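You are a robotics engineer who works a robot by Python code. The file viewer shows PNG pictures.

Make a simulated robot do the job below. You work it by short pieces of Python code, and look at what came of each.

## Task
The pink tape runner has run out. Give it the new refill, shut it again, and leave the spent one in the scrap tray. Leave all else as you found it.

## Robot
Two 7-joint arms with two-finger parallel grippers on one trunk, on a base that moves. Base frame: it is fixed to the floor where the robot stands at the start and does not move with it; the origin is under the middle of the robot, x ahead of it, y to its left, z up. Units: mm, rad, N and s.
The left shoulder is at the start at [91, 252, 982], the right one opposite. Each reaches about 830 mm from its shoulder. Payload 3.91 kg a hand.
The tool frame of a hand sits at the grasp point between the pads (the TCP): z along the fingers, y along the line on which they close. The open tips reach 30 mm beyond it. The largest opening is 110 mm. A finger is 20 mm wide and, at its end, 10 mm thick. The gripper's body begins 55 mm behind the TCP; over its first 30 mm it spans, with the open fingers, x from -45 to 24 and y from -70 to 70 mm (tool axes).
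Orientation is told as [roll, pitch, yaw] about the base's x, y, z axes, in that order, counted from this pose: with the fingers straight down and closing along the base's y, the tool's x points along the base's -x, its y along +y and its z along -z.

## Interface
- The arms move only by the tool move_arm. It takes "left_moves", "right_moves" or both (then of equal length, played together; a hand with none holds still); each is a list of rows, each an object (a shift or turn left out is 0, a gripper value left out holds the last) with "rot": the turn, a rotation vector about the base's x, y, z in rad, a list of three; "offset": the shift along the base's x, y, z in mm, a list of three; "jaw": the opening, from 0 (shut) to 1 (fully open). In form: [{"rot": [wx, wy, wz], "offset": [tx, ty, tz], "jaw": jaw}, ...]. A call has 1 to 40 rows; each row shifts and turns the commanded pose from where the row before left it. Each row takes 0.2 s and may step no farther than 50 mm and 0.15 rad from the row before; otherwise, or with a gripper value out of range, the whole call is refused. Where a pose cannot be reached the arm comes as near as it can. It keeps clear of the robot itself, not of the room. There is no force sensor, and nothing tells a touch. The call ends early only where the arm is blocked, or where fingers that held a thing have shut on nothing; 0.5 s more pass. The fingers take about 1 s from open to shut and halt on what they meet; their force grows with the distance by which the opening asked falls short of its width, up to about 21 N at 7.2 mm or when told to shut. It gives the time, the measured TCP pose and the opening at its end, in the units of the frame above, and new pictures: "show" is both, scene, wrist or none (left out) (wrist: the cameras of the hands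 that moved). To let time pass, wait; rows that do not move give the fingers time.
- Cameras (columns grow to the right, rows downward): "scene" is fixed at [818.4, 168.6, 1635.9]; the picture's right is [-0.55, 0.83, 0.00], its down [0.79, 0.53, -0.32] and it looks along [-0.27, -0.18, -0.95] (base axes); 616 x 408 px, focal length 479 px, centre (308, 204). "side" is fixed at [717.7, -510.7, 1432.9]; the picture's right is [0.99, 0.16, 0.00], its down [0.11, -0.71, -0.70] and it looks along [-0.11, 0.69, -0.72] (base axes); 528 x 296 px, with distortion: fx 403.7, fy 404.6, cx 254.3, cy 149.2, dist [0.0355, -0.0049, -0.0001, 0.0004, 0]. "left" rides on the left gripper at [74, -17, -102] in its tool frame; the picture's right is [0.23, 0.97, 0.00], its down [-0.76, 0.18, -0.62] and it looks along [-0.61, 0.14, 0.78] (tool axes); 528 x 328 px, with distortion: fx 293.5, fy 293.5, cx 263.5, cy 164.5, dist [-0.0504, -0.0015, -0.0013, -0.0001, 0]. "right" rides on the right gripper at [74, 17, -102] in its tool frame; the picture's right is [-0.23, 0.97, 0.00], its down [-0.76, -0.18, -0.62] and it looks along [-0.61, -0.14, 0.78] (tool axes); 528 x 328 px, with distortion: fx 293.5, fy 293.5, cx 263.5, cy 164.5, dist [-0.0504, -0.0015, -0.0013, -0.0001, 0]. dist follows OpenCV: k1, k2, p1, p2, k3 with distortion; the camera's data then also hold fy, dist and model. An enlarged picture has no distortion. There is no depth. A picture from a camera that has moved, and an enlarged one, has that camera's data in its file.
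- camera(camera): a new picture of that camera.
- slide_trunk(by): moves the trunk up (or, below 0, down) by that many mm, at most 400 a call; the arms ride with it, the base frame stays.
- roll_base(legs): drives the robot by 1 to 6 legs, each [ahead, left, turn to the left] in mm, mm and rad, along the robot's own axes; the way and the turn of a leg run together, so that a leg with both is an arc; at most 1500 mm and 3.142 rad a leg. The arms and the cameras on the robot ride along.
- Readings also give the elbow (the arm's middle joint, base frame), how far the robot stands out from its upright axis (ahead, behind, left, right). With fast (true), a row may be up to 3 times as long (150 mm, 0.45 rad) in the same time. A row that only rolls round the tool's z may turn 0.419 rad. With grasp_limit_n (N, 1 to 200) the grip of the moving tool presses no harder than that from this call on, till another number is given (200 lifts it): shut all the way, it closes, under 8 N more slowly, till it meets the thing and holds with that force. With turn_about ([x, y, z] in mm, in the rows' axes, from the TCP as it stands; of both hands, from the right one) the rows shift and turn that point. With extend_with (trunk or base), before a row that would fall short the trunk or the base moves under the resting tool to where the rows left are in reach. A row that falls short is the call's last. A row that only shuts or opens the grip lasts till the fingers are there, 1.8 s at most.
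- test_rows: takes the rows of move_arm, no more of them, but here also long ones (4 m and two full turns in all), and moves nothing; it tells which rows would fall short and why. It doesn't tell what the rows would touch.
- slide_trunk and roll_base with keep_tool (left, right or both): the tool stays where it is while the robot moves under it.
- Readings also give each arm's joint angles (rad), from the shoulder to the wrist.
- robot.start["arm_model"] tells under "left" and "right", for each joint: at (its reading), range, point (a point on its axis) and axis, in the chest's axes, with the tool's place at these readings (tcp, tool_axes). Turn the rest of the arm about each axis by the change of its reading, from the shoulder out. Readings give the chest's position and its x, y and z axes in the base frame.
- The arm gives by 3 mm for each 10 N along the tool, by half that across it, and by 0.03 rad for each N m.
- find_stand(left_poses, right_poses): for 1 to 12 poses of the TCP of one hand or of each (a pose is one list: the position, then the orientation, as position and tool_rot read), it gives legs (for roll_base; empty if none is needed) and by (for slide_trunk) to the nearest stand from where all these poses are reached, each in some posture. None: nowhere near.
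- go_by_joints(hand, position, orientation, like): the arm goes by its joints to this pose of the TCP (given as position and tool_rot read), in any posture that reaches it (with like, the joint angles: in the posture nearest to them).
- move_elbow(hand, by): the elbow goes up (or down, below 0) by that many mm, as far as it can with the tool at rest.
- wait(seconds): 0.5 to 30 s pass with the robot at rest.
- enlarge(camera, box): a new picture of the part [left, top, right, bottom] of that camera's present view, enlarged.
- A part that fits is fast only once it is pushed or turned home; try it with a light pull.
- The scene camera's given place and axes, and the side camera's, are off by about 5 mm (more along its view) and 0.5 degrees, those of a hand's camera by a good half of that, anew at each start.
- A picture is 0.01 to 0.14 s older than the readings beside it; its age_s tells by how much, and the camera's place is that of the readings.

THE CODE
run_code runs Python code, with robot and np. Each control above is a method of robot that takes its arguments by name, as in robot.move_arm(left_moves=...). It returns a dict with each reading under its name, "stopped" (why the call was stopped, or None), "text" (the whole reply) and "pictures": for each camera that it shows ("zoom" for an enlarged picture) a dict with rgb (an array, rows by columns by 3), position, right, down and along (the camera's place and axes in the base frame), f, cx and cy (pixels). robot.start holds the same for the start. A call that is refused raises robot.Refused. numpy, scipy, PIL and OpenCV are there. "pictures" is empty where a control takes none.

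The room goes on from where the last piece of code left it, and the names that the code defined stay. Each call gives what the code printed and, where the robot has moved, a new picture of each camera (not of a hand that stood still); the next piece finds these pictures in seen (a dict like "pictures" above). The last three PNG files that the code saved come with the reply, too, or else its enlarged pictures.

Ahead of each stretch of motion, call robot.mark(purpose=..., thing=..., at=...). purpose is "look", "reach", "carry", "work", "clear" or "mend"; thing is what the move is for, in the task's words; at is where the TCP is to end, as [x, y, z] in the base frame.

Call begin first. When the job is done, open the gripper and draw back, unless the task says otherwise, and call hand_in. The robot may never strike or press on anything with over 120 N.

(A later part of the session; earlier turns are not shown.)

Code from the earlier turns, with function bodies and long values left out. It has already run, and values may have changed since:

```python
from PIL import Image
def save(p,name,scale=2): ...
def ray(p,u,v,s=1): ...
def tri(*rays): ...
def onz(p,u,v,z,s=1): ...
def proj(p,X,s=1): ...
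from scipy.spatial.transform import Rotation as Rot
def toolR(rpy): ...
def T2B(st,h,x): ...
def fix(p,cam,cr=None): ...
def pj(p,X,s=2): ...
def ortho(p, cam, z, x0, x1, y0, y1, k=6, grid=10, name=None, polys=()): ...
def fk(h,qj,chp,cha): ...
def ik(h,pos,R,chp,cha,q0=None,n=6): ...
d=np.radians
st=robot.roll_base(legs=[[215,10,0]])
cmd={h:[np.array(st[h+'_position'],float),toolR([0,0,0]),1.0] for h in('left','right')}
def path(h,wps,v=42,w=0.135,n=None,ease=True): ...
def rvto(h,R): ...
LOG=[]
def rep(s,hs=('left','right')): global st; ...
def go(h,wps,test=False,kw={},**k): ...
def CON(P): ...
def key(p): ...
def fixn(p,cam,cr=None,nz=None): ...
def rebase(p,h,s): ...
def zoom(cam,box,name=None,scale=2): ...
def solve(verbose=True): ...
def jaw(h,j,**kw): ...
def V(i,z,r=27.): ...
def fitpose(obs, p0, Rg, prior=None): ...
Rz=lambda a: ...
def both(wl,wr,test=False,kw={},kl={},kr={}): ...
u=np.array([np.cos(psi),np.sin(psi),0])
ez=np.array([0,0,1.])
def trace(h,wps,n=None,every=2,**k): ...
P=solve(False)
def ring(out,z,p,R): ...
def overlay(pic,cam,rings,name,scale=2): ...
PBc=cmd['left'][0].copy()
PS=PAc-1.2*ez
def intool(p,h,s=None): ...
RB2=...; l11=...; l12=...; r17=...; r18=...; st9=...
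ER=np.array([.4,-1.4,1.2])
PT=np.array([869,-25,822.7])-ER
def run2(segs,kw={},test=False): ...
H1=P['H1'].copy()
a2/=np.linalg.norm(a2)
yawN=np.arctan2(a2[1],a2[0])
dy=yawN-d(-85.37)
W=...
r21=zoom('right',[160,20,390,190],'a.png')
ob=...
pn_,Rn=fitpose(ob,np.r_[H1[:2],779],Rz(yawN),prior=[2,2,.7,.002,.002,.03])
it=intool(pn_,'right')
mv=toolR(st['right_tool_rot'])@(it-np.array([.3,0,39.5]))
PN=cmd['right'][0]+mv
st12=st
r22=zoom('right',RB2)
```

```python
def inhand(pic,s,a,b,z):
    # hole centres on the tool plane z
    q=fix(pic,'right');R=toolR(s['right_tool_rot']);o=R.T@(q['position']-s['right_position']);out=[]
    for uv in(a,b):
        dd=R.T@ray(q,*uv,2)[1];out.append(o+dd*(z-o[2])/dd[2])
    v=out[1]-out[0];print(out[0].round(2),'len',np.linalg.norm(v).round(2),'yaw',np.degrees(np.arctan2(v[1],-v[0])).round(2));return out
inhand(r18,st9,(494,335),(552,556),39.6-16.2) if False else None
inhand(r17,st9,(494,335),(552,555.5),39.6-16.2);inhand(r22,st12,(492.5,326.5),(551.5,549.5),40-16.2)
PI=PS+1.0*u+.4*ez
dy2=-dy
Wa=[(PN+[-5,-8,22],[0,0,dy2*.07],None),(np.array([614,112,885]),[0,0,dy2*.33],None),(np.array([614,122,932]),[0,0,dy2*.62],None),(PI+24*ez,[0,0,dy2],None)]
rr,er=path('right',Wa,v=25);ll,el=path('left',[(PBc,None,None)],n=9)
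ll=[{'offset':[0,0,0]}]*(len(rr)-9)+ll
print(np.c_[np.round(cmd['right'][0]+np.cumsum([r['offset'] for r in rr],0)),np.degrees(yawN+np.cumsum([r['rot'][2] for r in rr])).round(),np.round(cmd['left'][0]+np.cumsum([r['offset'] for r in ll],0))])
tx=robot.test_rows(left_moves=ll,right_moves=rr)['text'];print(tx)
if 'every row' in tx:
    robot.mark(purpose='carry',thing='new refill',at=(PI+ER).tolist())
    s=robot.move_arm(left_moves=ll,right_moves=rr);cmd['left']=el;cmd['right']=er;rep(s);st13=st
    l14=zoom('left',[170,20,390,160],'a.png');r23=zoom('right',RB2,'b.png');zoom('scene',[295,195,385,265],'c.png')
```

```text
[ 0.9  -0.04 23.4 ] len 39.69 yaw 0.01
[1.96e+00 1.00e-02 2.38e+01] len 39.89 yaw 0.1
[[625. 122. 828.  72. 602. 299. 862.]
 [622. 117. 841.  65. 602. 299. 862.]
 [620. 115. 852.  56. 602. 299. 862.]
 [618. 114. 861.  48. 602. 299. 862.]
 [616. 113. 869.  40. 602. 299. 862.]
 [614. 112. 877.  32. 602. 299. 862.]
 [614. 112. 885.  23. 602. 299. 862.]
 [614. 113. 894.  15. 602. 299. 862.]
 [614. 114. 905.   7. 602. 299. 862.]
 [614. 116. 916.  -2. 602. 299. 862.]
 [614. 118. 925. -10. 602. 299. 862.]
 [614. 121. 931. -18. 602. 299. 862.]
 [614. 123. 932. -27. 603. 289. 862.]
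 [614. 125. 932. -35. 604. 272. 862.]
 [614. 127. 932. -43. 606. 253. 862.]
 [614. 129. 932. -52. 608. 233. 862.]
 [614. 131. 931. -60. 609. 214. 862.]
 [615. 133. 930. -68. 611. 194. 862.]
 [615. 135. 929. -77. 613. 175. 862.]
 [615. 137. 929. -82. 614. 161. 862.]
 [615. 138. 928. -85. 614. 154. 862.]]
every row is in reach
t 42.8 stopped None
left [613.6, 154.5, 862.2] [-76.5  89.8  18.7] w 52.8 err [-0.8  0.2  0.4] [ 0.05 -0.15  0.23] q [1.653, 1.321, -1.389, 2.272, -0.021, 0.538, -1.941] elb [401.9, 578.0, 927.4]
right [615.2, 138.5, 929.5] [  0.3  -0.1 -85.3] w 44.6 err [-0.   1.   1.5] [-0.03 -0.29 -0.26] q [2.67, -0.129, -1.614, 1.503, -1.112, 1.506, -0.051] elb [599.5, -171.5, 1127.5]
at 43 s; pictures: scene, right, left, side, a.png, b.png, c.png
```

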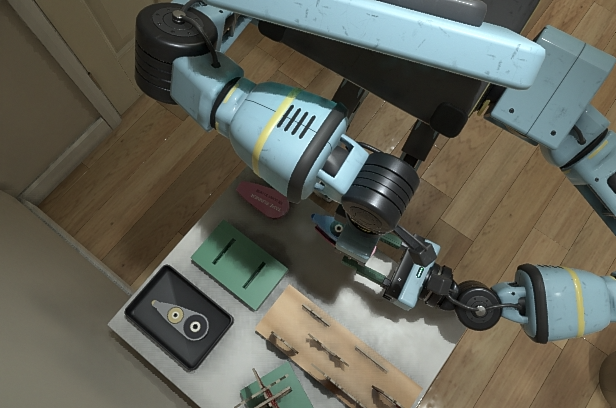

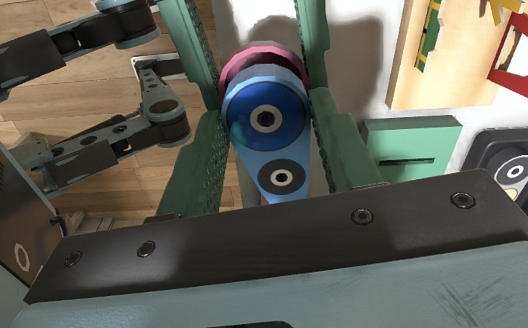

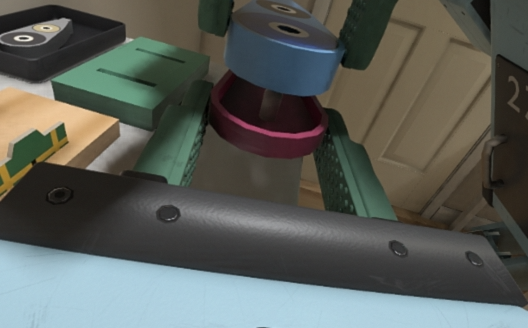

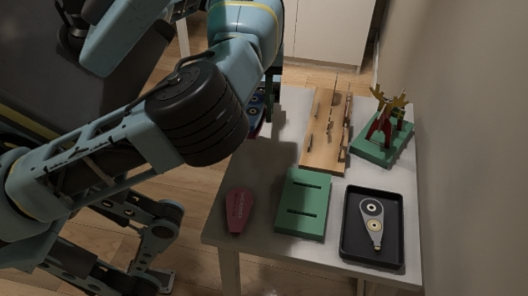

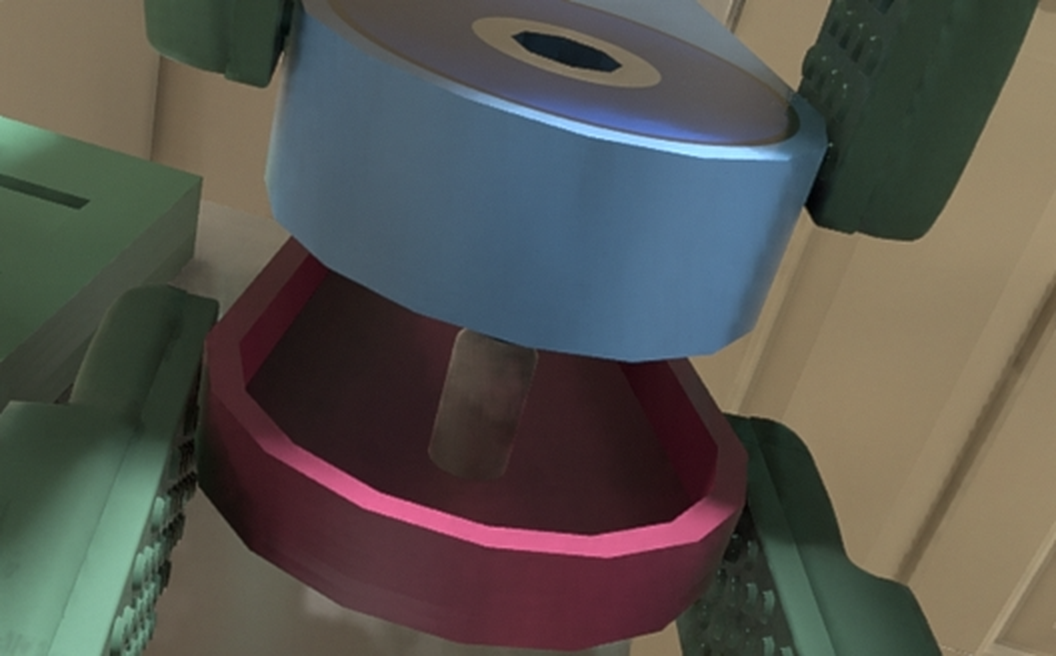

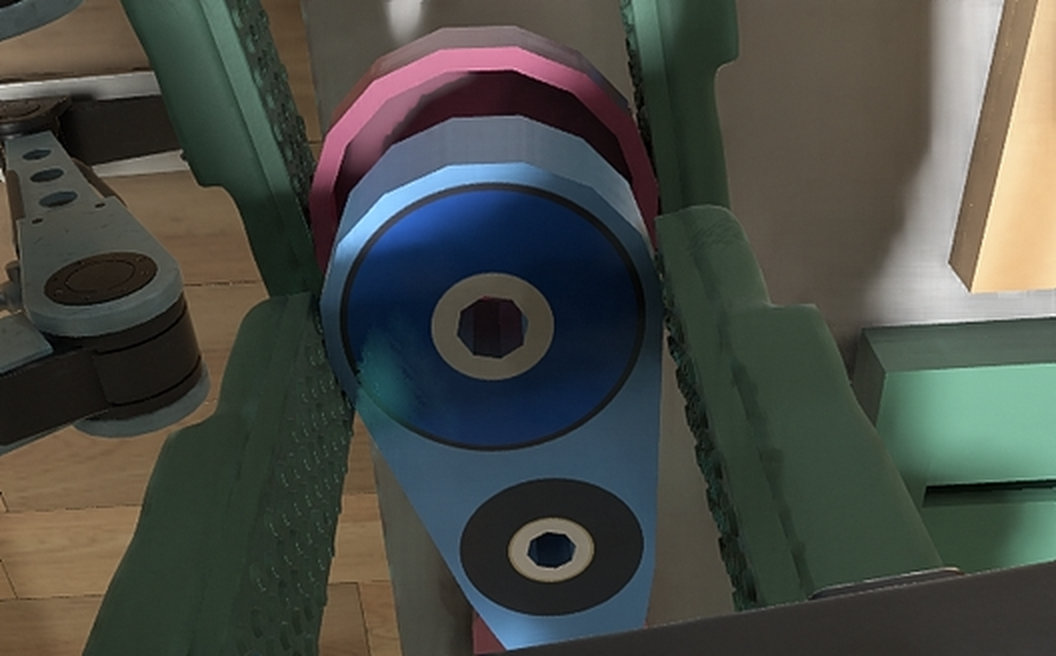

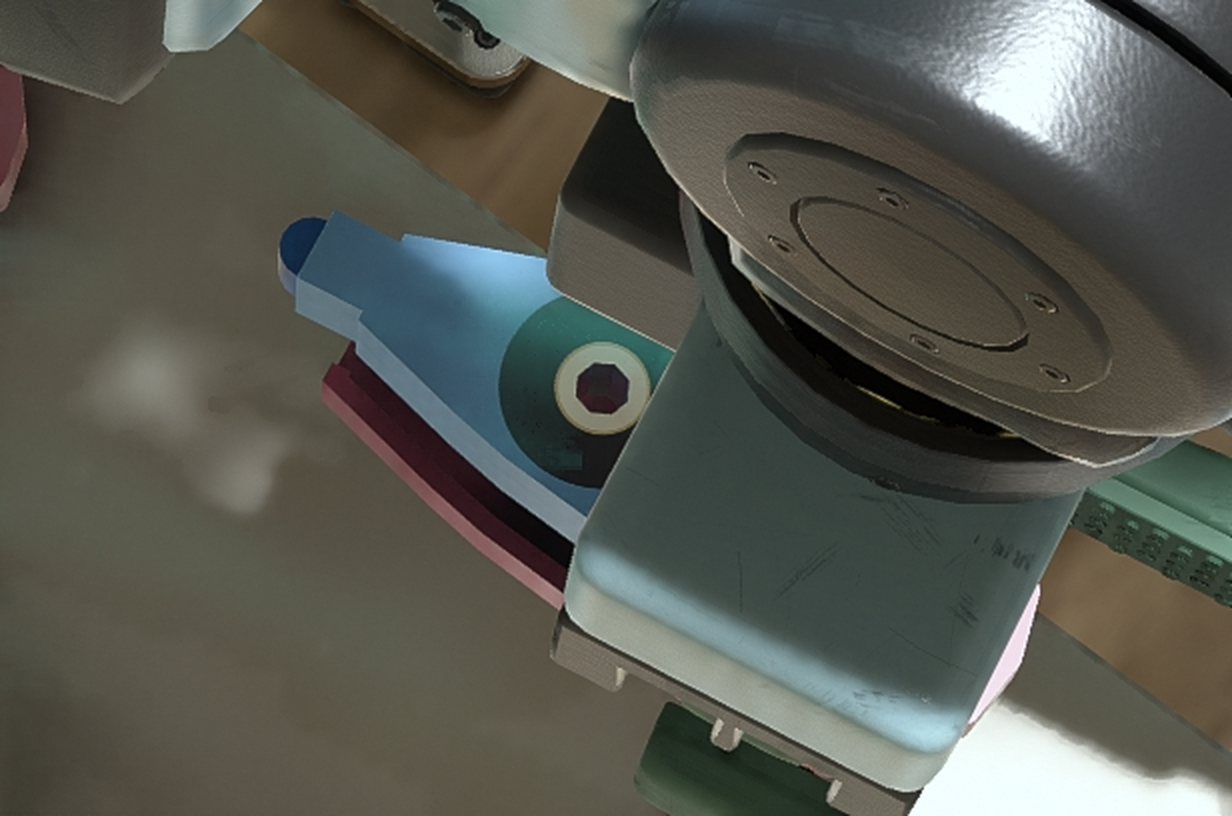

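```python
def tri2(*rays):
    A=np.zeros((3,3));b=np.zeros(3)
    for o,dd in rays: M=np.eye(3)-np.outer(dd,dd);A+=M;b+=M@o
    return np.linalg.solve(A,b)
def RY(p,cam,uv): return ray(fix(p,cam),*uv,2)
def near(r,X): return r[0]+r[1]*((X-r[0])@r[1])
def locate(s,lp,rp,luv,hole_in,ruvs,base_in):
    A=np.zeros((3,3));b=np.zeros(3);cons=[]
    o,dd=RY(lp,'left',luv);cons.append((np.eye(3)-np.outer(dd,dd),o-T2B(s,'right',hole_in)))
    for uv,m in zip(ruvs,base_in):
        o,dd=RY(rp,'right',uv);cons.append((np.eye(3)-np.outer(dd,dd),T2B(s,'left',m)-o))
    for M,v in cons: A+=M;b+=M@v
    dl=np.linalg.solve(A,b);x=intool(T2B(s,'right',hole_in)+dl,'left',s)
    print('delta',dl.round(2),'res',[round(float(np.linalg.norm(M@(v-dl))),2) for M,v in cons],'in left tool',x.round(2));return x
V4L=intool(tri2(RY(l11,'left',(493,549)),RY(r17,'right',(449,112))),'left',st9)
V5L=intool(tri2(RY(l11,'left',(370,512)),RY(r17,'right',(535,110))),'left',st9);print(V4L,V5L)
s18=[s for s,c in LOG if abs(s['time_s']-26.2)<.05][0]
x0=locate(st9,l11,r17,(508,311),[.9,-.04,23.4],[(449,112),(535,110)],[V4L,V5L])
x1=locate(s18,l12,r18,(563,85),[.9,-.04,23.4],[(446,57),(522,54)],[V4L,V5L])
x2=locate(st13,l14,r23,(567,51.5),[1.96,0,23.8],[(442,48),(517,45)],[V4L,V5L])
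for s in (st9,s18,st13): print(np.degrees(Rot.from_matrix(toolR(s['right_tool_rot'])@(toolR(st9['left_tool_rot']).T@toolR(st9['right_tool_rot'])).T@toolR(s['left_tool_rot']).T).as_rotvec()).round(2))
im=np.concatenate([r['rgb'][0:90,180:310] for r in(r17,r18,r23)],0);Image.fromarray(im).resize((130*4,270*4),Image.LANCZOS).save('a.png')
```

```text
[ 11.99825579  -0.52278757 -10.53180733] [ 11.61332994 -10.76894755  -8.09140232]
delta [-0.8  -0.36 -1.02] res [0.13, 0.05, 0.1] in left tool [20.7   0.17 16.41]
delta [ 0.4  -0.88  0.41] res [0.09, 0.11, 0.15] in left tool [40.61 -0.54 17.2 ]
delta [ 0.81 -2.33 -0.16] res [0.02, 0.11, 0.13] in left tool [43.34 -0.98 16.51]
[ 0.  0. -0.]
[ 0.02 -0.05 -0.11]
[-0.02 -0.46 -0.06]
at 43 s; pictures: a.png
```

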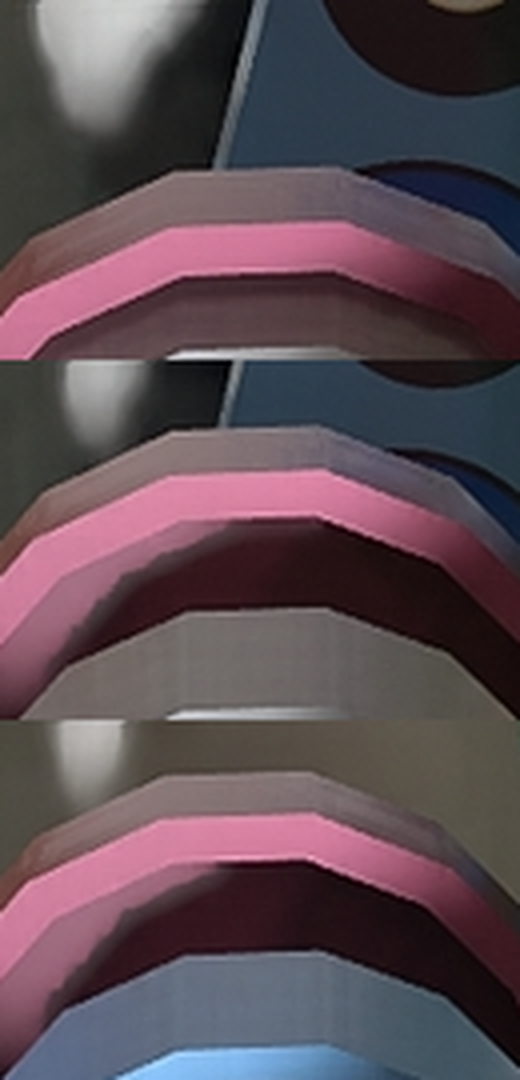

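```python
c=cmd['right'][0]+np.array([-.55,-.35,0])
robot.mark(purpose='work',thing='new refill',at=(c-22.6*ez).tolist())
go('right',[(c-4*ez,[0,d(.35),0],None),(c-22.8*ez,None,None)],v=3.2);rep(st,('left',));st14=st
l15=zoom('left',[170,20,390,160],'a.png');r24=zoom('right',RB2,'b.png');zoom('scene',[295,195,385,265],'c.png');
```

```text
t 44.7 stopped None
right [613.6, 137.5, 906.1] [ -0.4   0.1 -85.1] w 44.6 err [-1.1  0.3  0.9] [ 0.02  0.05 -0.08] q [2.632, -0.127, -1.641, 1.529, -1.138, 1.471, -0.037] elb [601.1, -172.0, 1114.7]
t 44.7 stopped None
left [613.5, 154.6, 862.3] [-107.1   89.7  -12. ] w 52.8 err [-0.9  0.3  0.5] [-0.06 -0.27  0.17] q [1.651, 1.321, -1.388, 2.272, -0.019, 0.539, -1.943] elb [401.9, 578.0, 927.4]
at 45 s; pictures: scene, right, left, side, a.png, b.png, c.png
```

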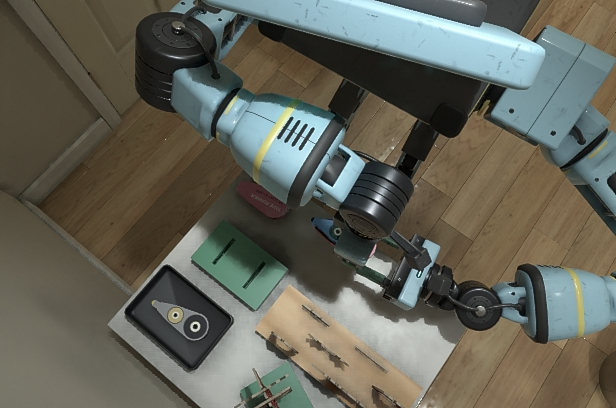

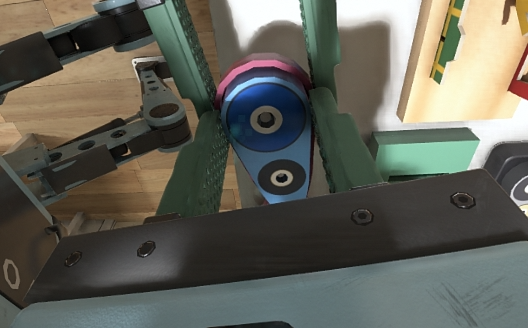

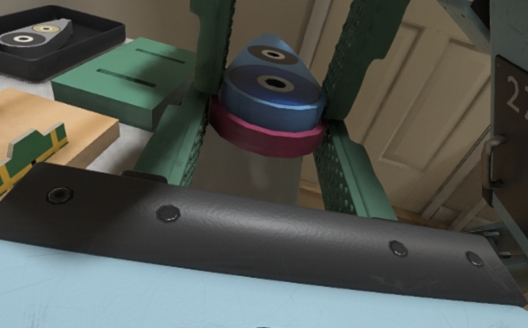

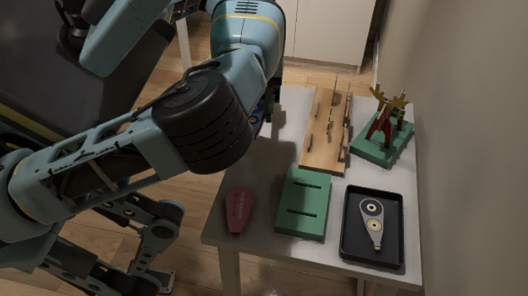

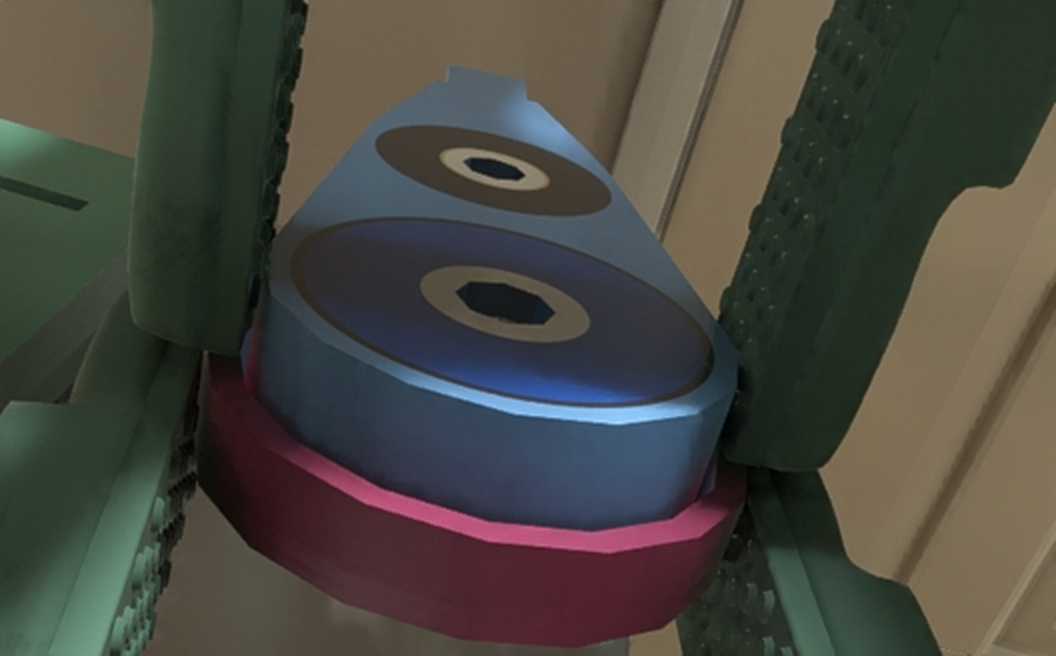

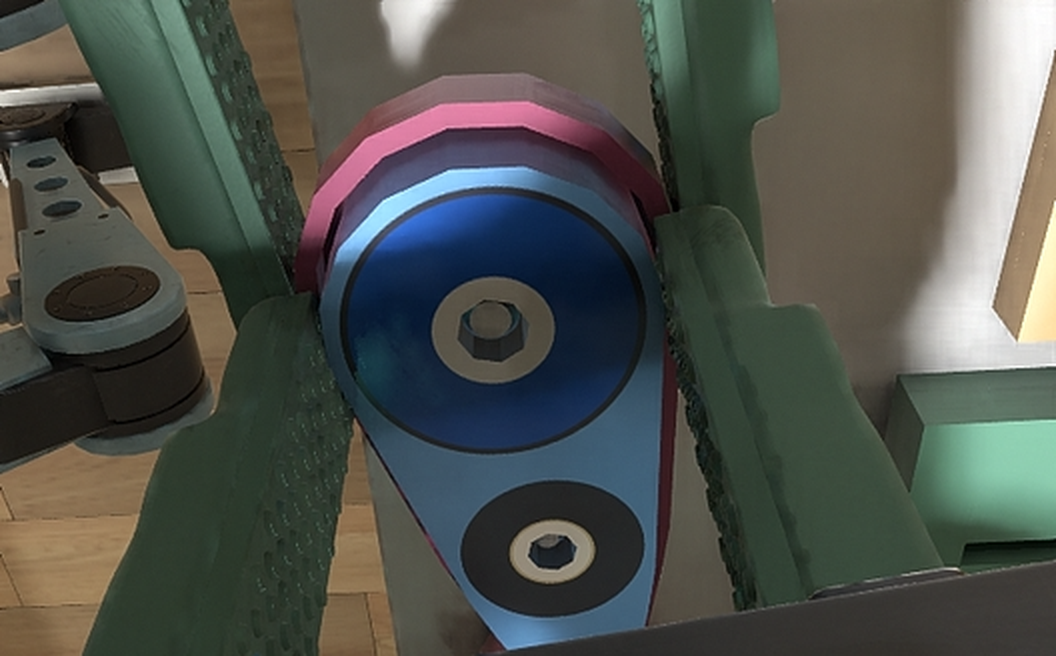

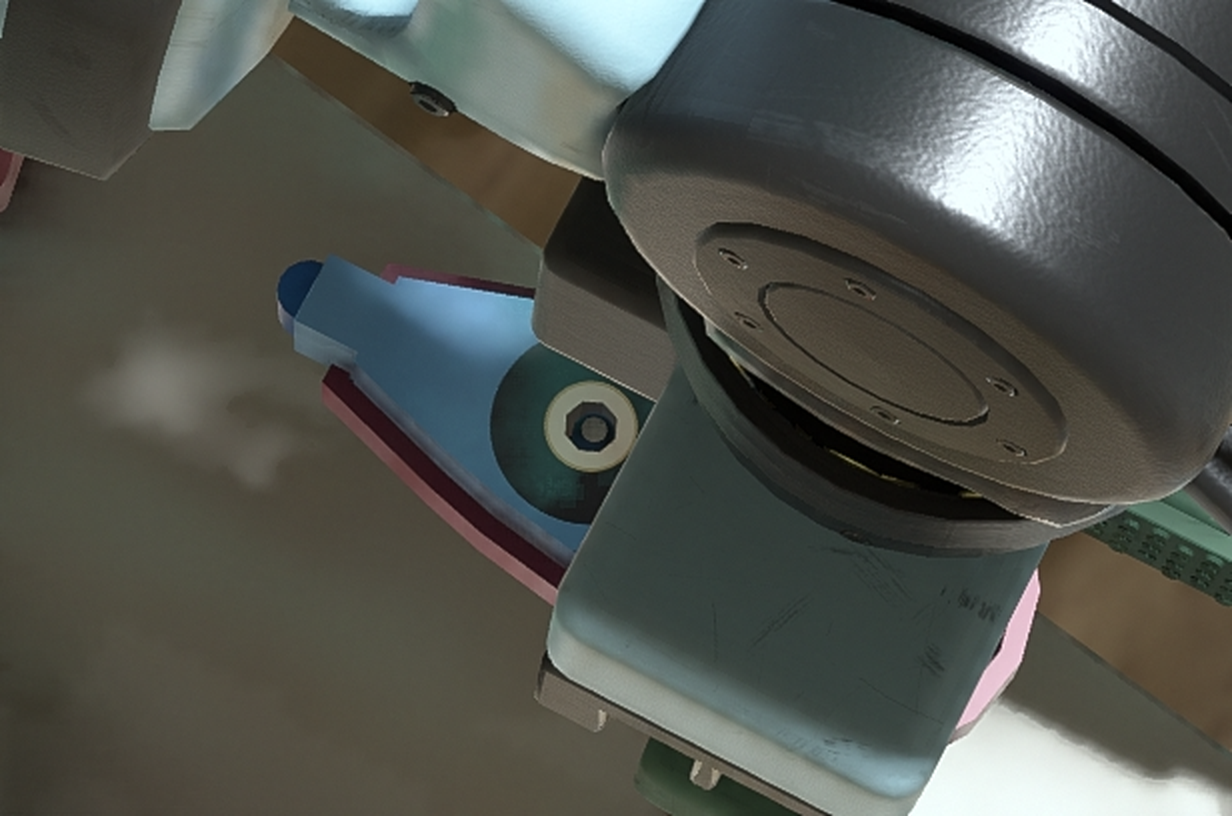

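```python
LZ=[170,20,390,160]
def basefit(pic,pts):
    mp={'3':V(3,10),'4':V(4,10),'5':V(5,10),'6':V(6,10),'7':V(7,10),'8':V(8,10),'2':V(2,10),'1':V(1,10),'0':V(0,10),'3b':V(3,0),'6b':V(6,0),'2b':V(2,0)}
    return [('left',pic,*uv,mp[k]) for k,uv in pts.items()]
def gam(a,g=.6): return (255*(a/255.)**g).astype(np.uint8)
im=np.concatenate([np.concatenate([gam(p['rgb'])[20:180,170:330] for p in(l11,l15)],1),np.concatenate([gam(p['rgb'])[180:328,200:360] for p in(l11,l15)],1)],0)
Image.fromarray(im).resize((im.shape[1]*4,im.shape[0]*4),Image.LANCZOS).save('a.png')
im=np.concatenate([gam(p['rgb'])[130:310,200:320] for p in(r17,r24)],1)
Image.fromarray(im).resize((im.shape[1]*5,im.shape[0]*5),Image.LANCZOS).save('b.png')
def hgt(pic,s,uv,xax):
    # height in the left tool of a point on the plane xax along the runner
    o,dd=RY(pic,'left',uv);R=toolR(s['left_tool_rot']);o=R.T@(o-s['left_position']);dd=R.T@dd
    return (o+dd*(16.6+xax-o[2])/dd[2])[:2].round(2)
print('spent',hgt(l11,st9,(508,311),0),hgt(l11,st9,(499,172),40),hgt(l11,st9,(494.5,73),83.9),hgt(l11,st9,(493,549),-27))
print('new',hgt(l15,st14,(505.5,303),0),hgt(l15,st14,(494,168),40),hgt(l15,st14,(486,73.5),83.9),hgt(l15,st14,(493,544),-27))
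```

```text
spent [20.62  0.07] [20.39  0.34] [20.13  0.93] [11.91  0.26]
new [21.31 -0.35] [20.7  -0.33] [19.79 -0.22] [12.37  0.14]
at 45 s; pictures: a.png, b.png
```

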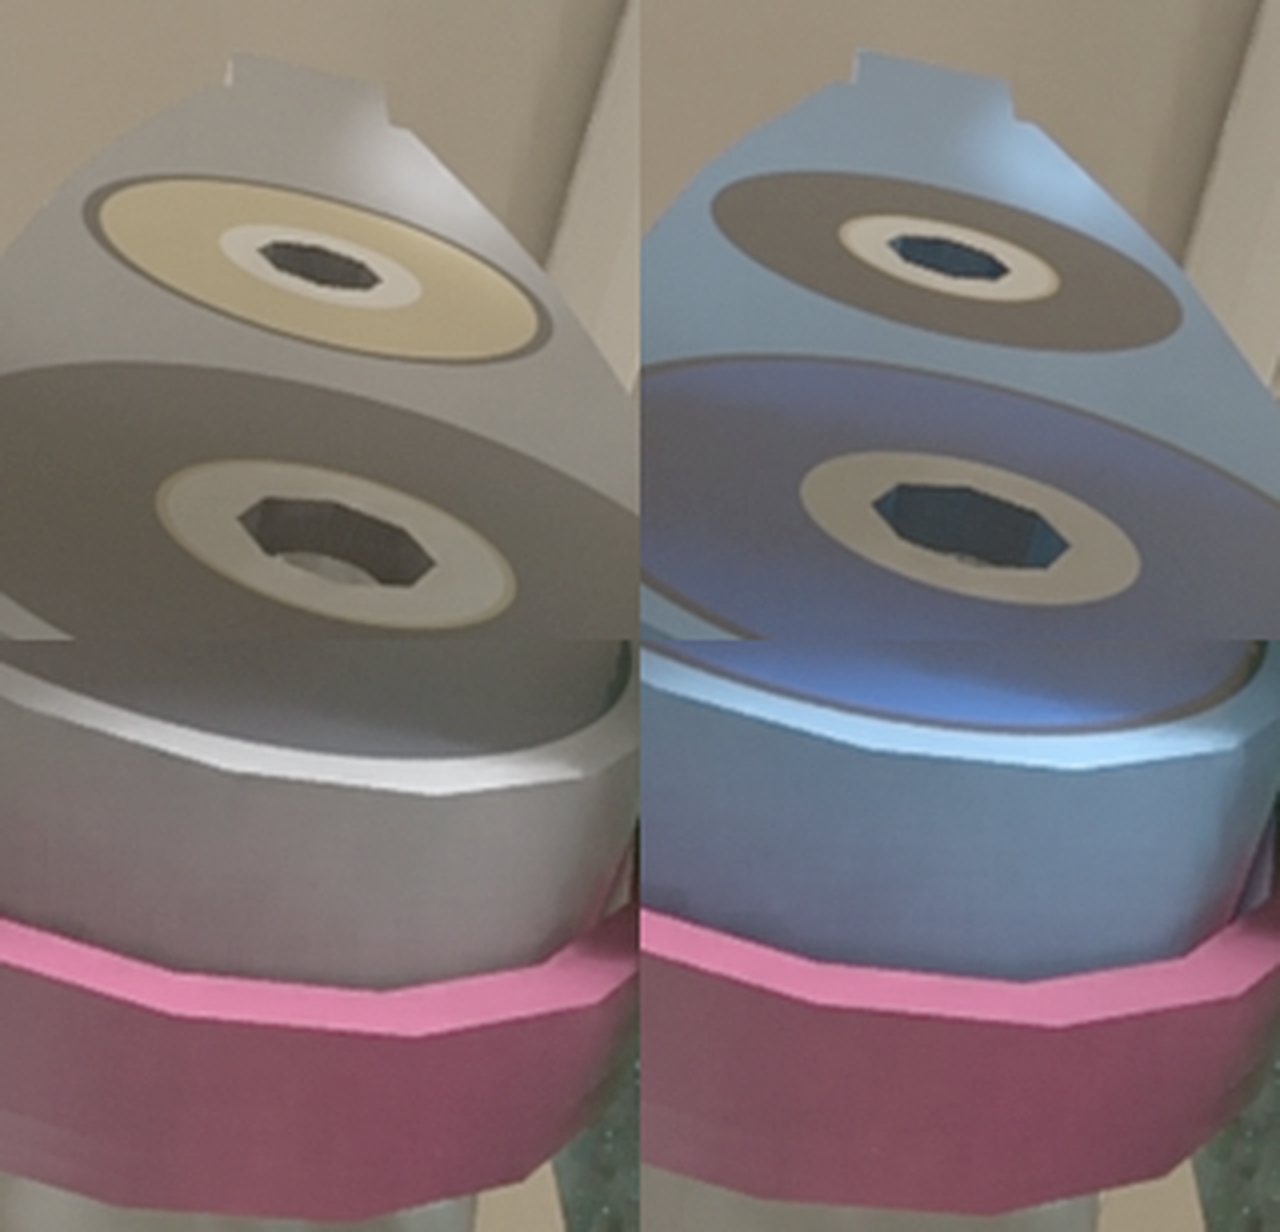

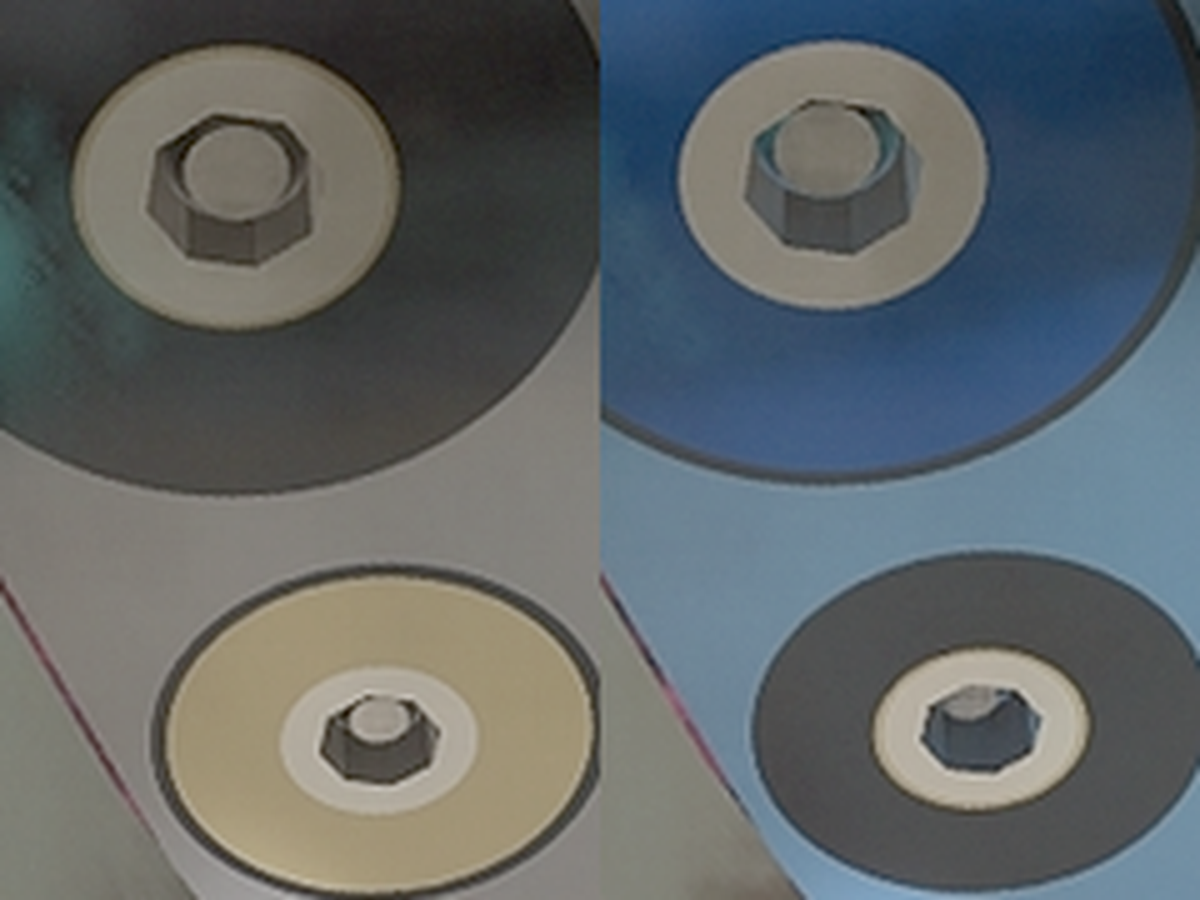

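```python
c=cmd['right'][0]+np.array([-.4,0,-2.2])
robot.mark(purpose='work',thing='new refill',at=c.tolist())
go('right',[(c,[0,0,d(-.35)],None)],n=2);rep(st,('left',));st15=st
l16=zoom('left',LZ,'a.png');r25=zoom('right',RB2)
im=np.concatenate([gam(p['rgb'])[130:310,200:320] for p in(r17,r25)],1)
Image.fromarray(im).resize((im.shape[1]*5,im.shape[0]*5),Image.LANCZOS).save('b.png')
```

```text
t 45.6 stopped None
right [614.4, 136.8, 904.0] [ -0.4   0.2 -85.7] w 44.6 err [ 0.1 -0.4  1. ] [ 0.19  0.07 -0.31] q [2.632, -0.124, -1.642, 1.538, -1.141, 1.463, -0.024] elb [603.7, -170.9, 1114.0]
t 45.6 stopped None
left [611.9, 155.1, 859.5] [-50.4  89.9  44.9] w 52.8 err [-2.5  0.8 -2.3] [ 0.07 -0.07  0.34] q [1.649, 1.319, -1.389, 2.272, -0.023, 0.538, -1.941] elb [403.1, 574.7, 926.1]
at 46 s; pictures: scene, left, side, a.png, b.png
```

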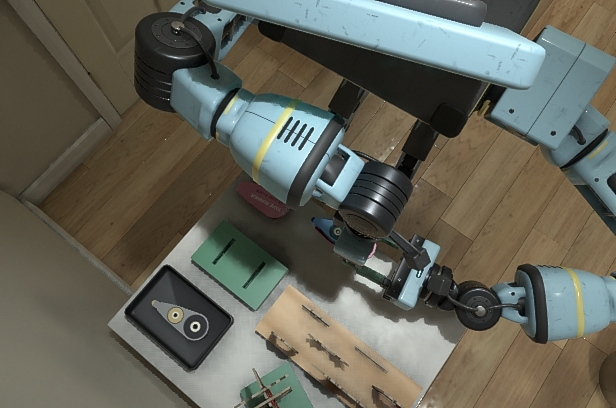

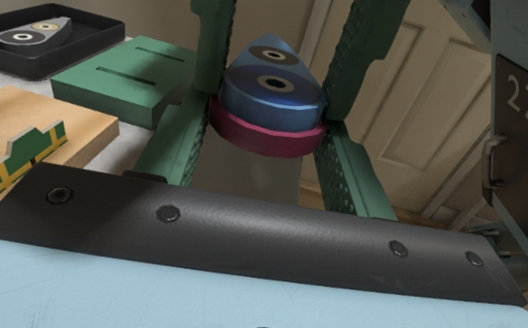

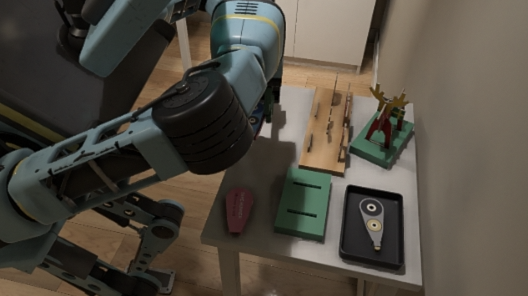

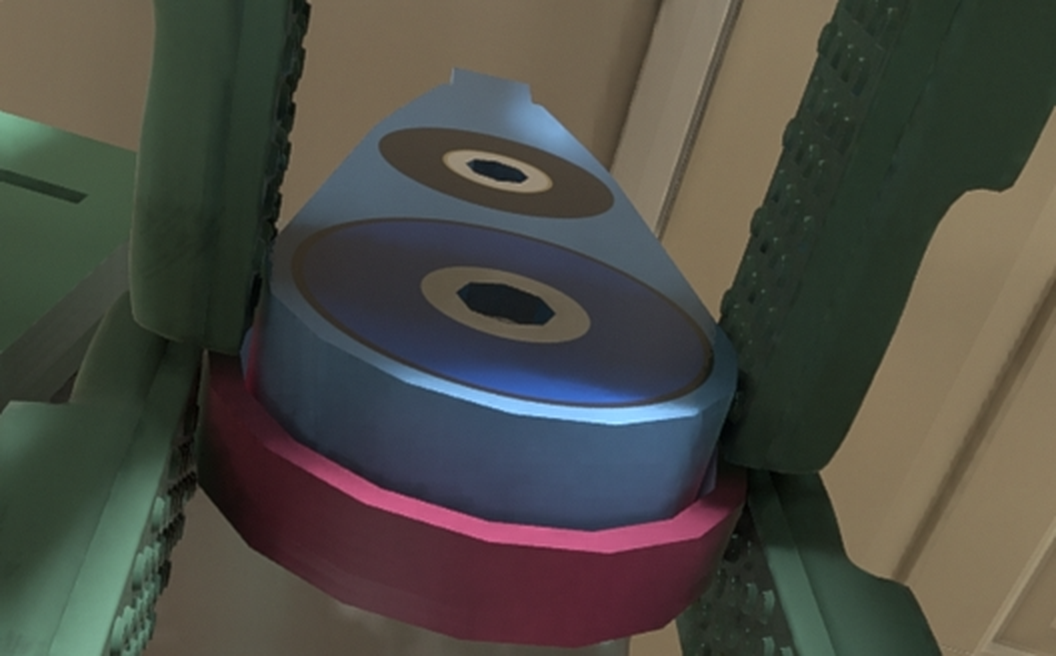

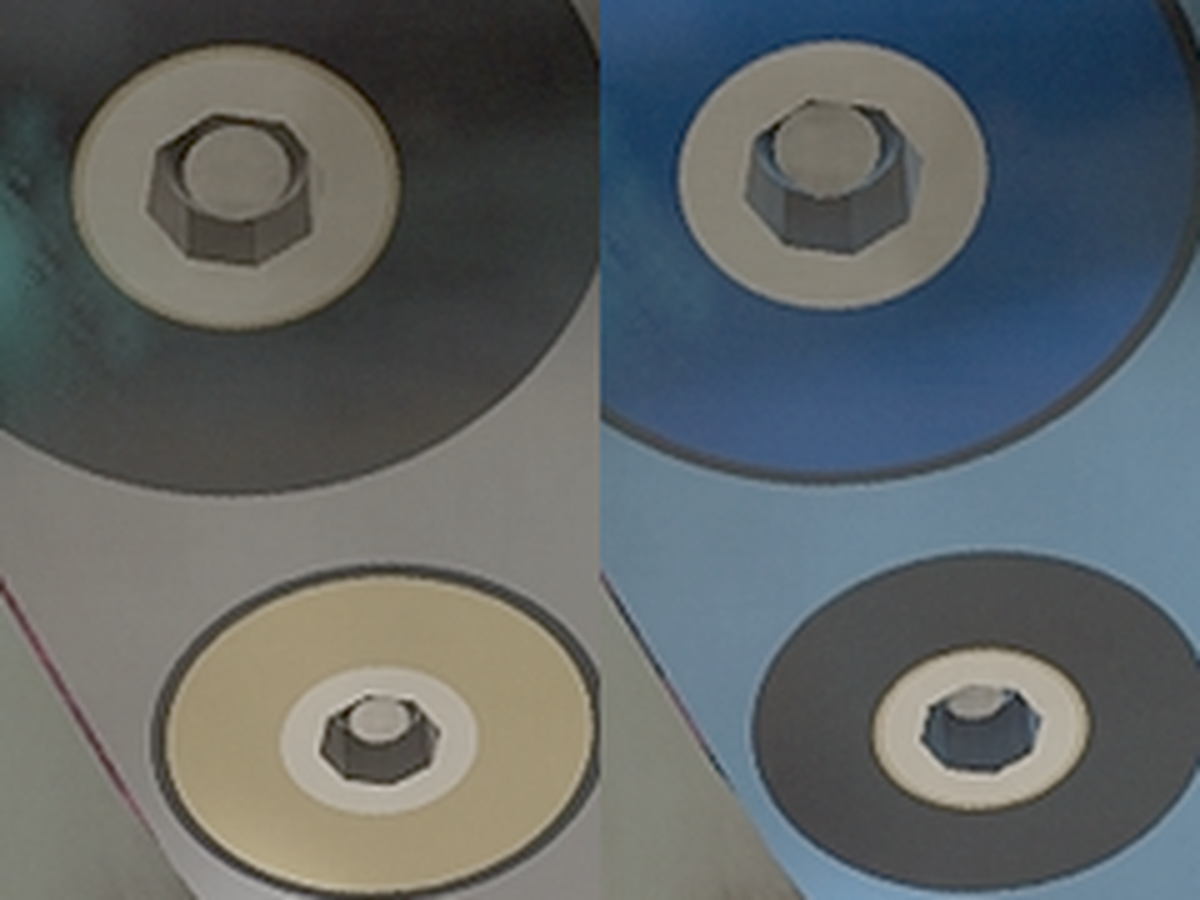

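```python
c=cmd['right'][0]+np.array([0,0,-3.0])
robot.mark(purpose='work',thing='new refill',at=c.tolist())
go('right',[(c,None,None)],n=3,ease=False);rep(st,('left',));st16=st
print([s['chest position'] for s in(st13,st14,st15,st16)])
l17=zoom('left',LZ,'a.png');r26=zoom('right',RB2)
im=np.concatenate([gam(p['rgb'])[130:310,200:320] for p in(r17,r26)],1)
Image.fromarray(im).resize((im.shape[1]*5,im.shape[0]*5),Image.LANCZOS).save('b.png')
```

```text
t 46.4 stopped None
right [614.4, 135.5, 902.9] [ -0.3   0.2 -85.7] w 44.6 err [ 0.1 -1.7  2.9] [ 0.2  -0.05 -0.31] q [2.628, -0.126, -1.644, 1.538, -1.147, 1.461, -0.023] elb [605.9, -169.4, 1111.0]
t 46.4 stopped None
left [612.3, 156.2, 859.2] [ 39.9  89.7 135. ] w 52.8 err [-2.1  1.9 -2.6] [0.19 0.19 0.11] q [1.651, 1.321, -1.393, 2.271, -0.024, 0.538, -1.937] elb [403.5, 576.2, 927.8]
[[288.8, 9.9, 994.6], [288.9, 10.0, 994.6], [288.9, 10.0, 994.6], [288.9, 10.0, 994.6]]
at 46 s; pictures: scene, left, side, a.png, b.png
```

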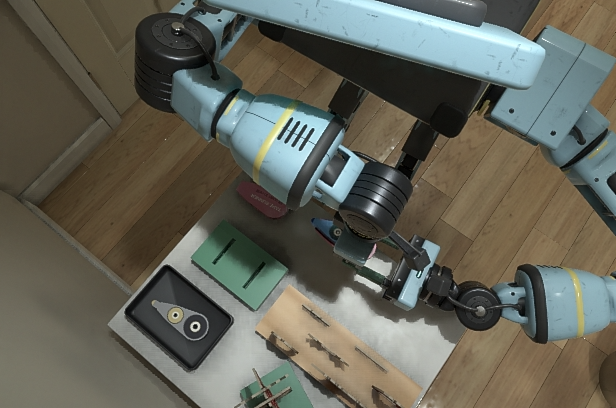

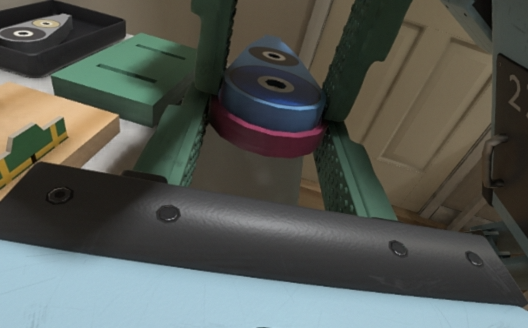

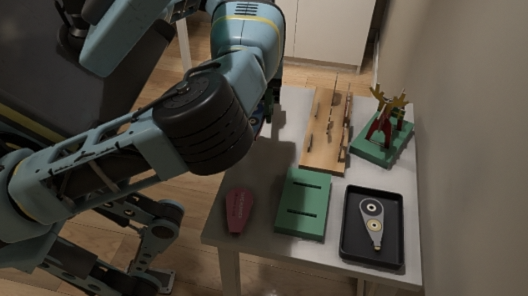

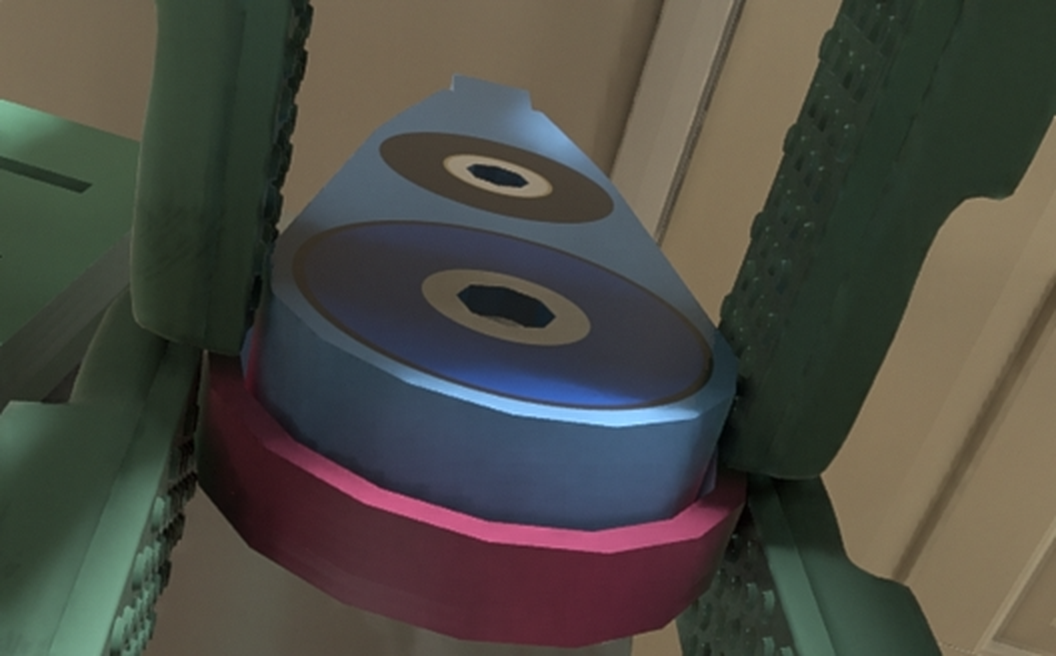

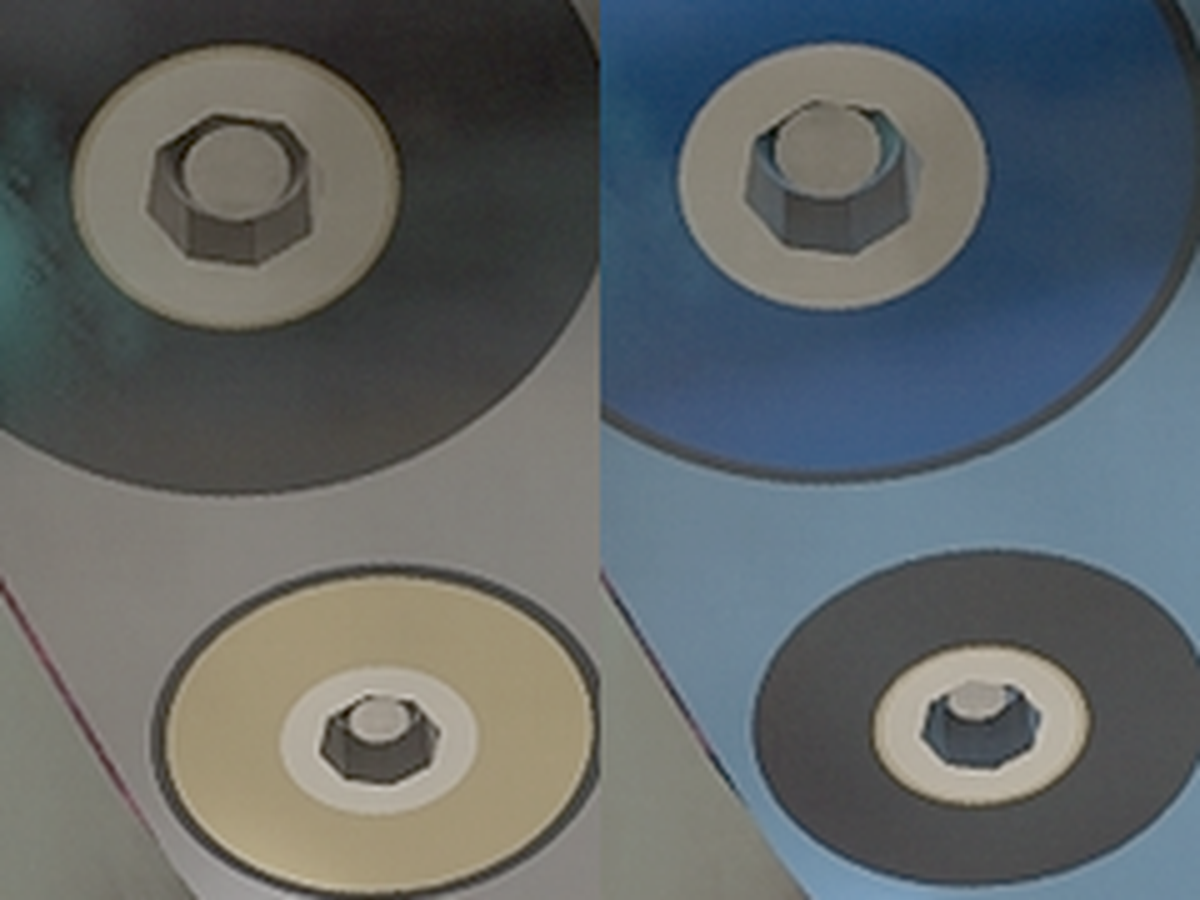

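```python
print('spent',hgt(l11,st9,(617,438),-21),hgt(l11,st9,(508,311),0),hgt(l11,st9,(499,172),40),hgt(l11,st9,(494.5,73),83.9),'rim',hgt(l11,st9,(611,558),-25),hgt(l11,st9,(747,502),-10.3))
print('new',hgt(l17,st16,(613,426),-21),hgt(l17,st16,(506.5,307),0),hgt(l17,st16,(498,175),40),hgt(l17,st16,(492,83),83.9),'rim',hgt(l17,st16,(611,553),-25))
def crop2(ps,box,k,name):
    im=np.concatenate([gam(p['rgb'])[box[1]//2:box[3]//2,box[0]//2:box[2]//2] for p in ps],1)
    Image.fromarray(im).resize((im.shape[1]*k,im.shape[0]*k),Image.BICUBIC).save(name)
crop2([l11,l17],[560,380,780,656],6,'a.png');crop2([l11,l17],[420,50,600,350],6,'b.png');crop2([r17,r26],[400,60,620,230],6,'c.png')
```

```text
spent [20.79  8.45] [20.62  0.07] [20.39  0.34] [20.13  0.93] rim [12.06 10.33] [11.95 24.95]
new [21.75  7.81] [20.96 -0.16] [20.03  0.32] [18.75  0.92] rim [12.53 10.18]
at 46 s; pictures: a.png, b.png, c.png
```

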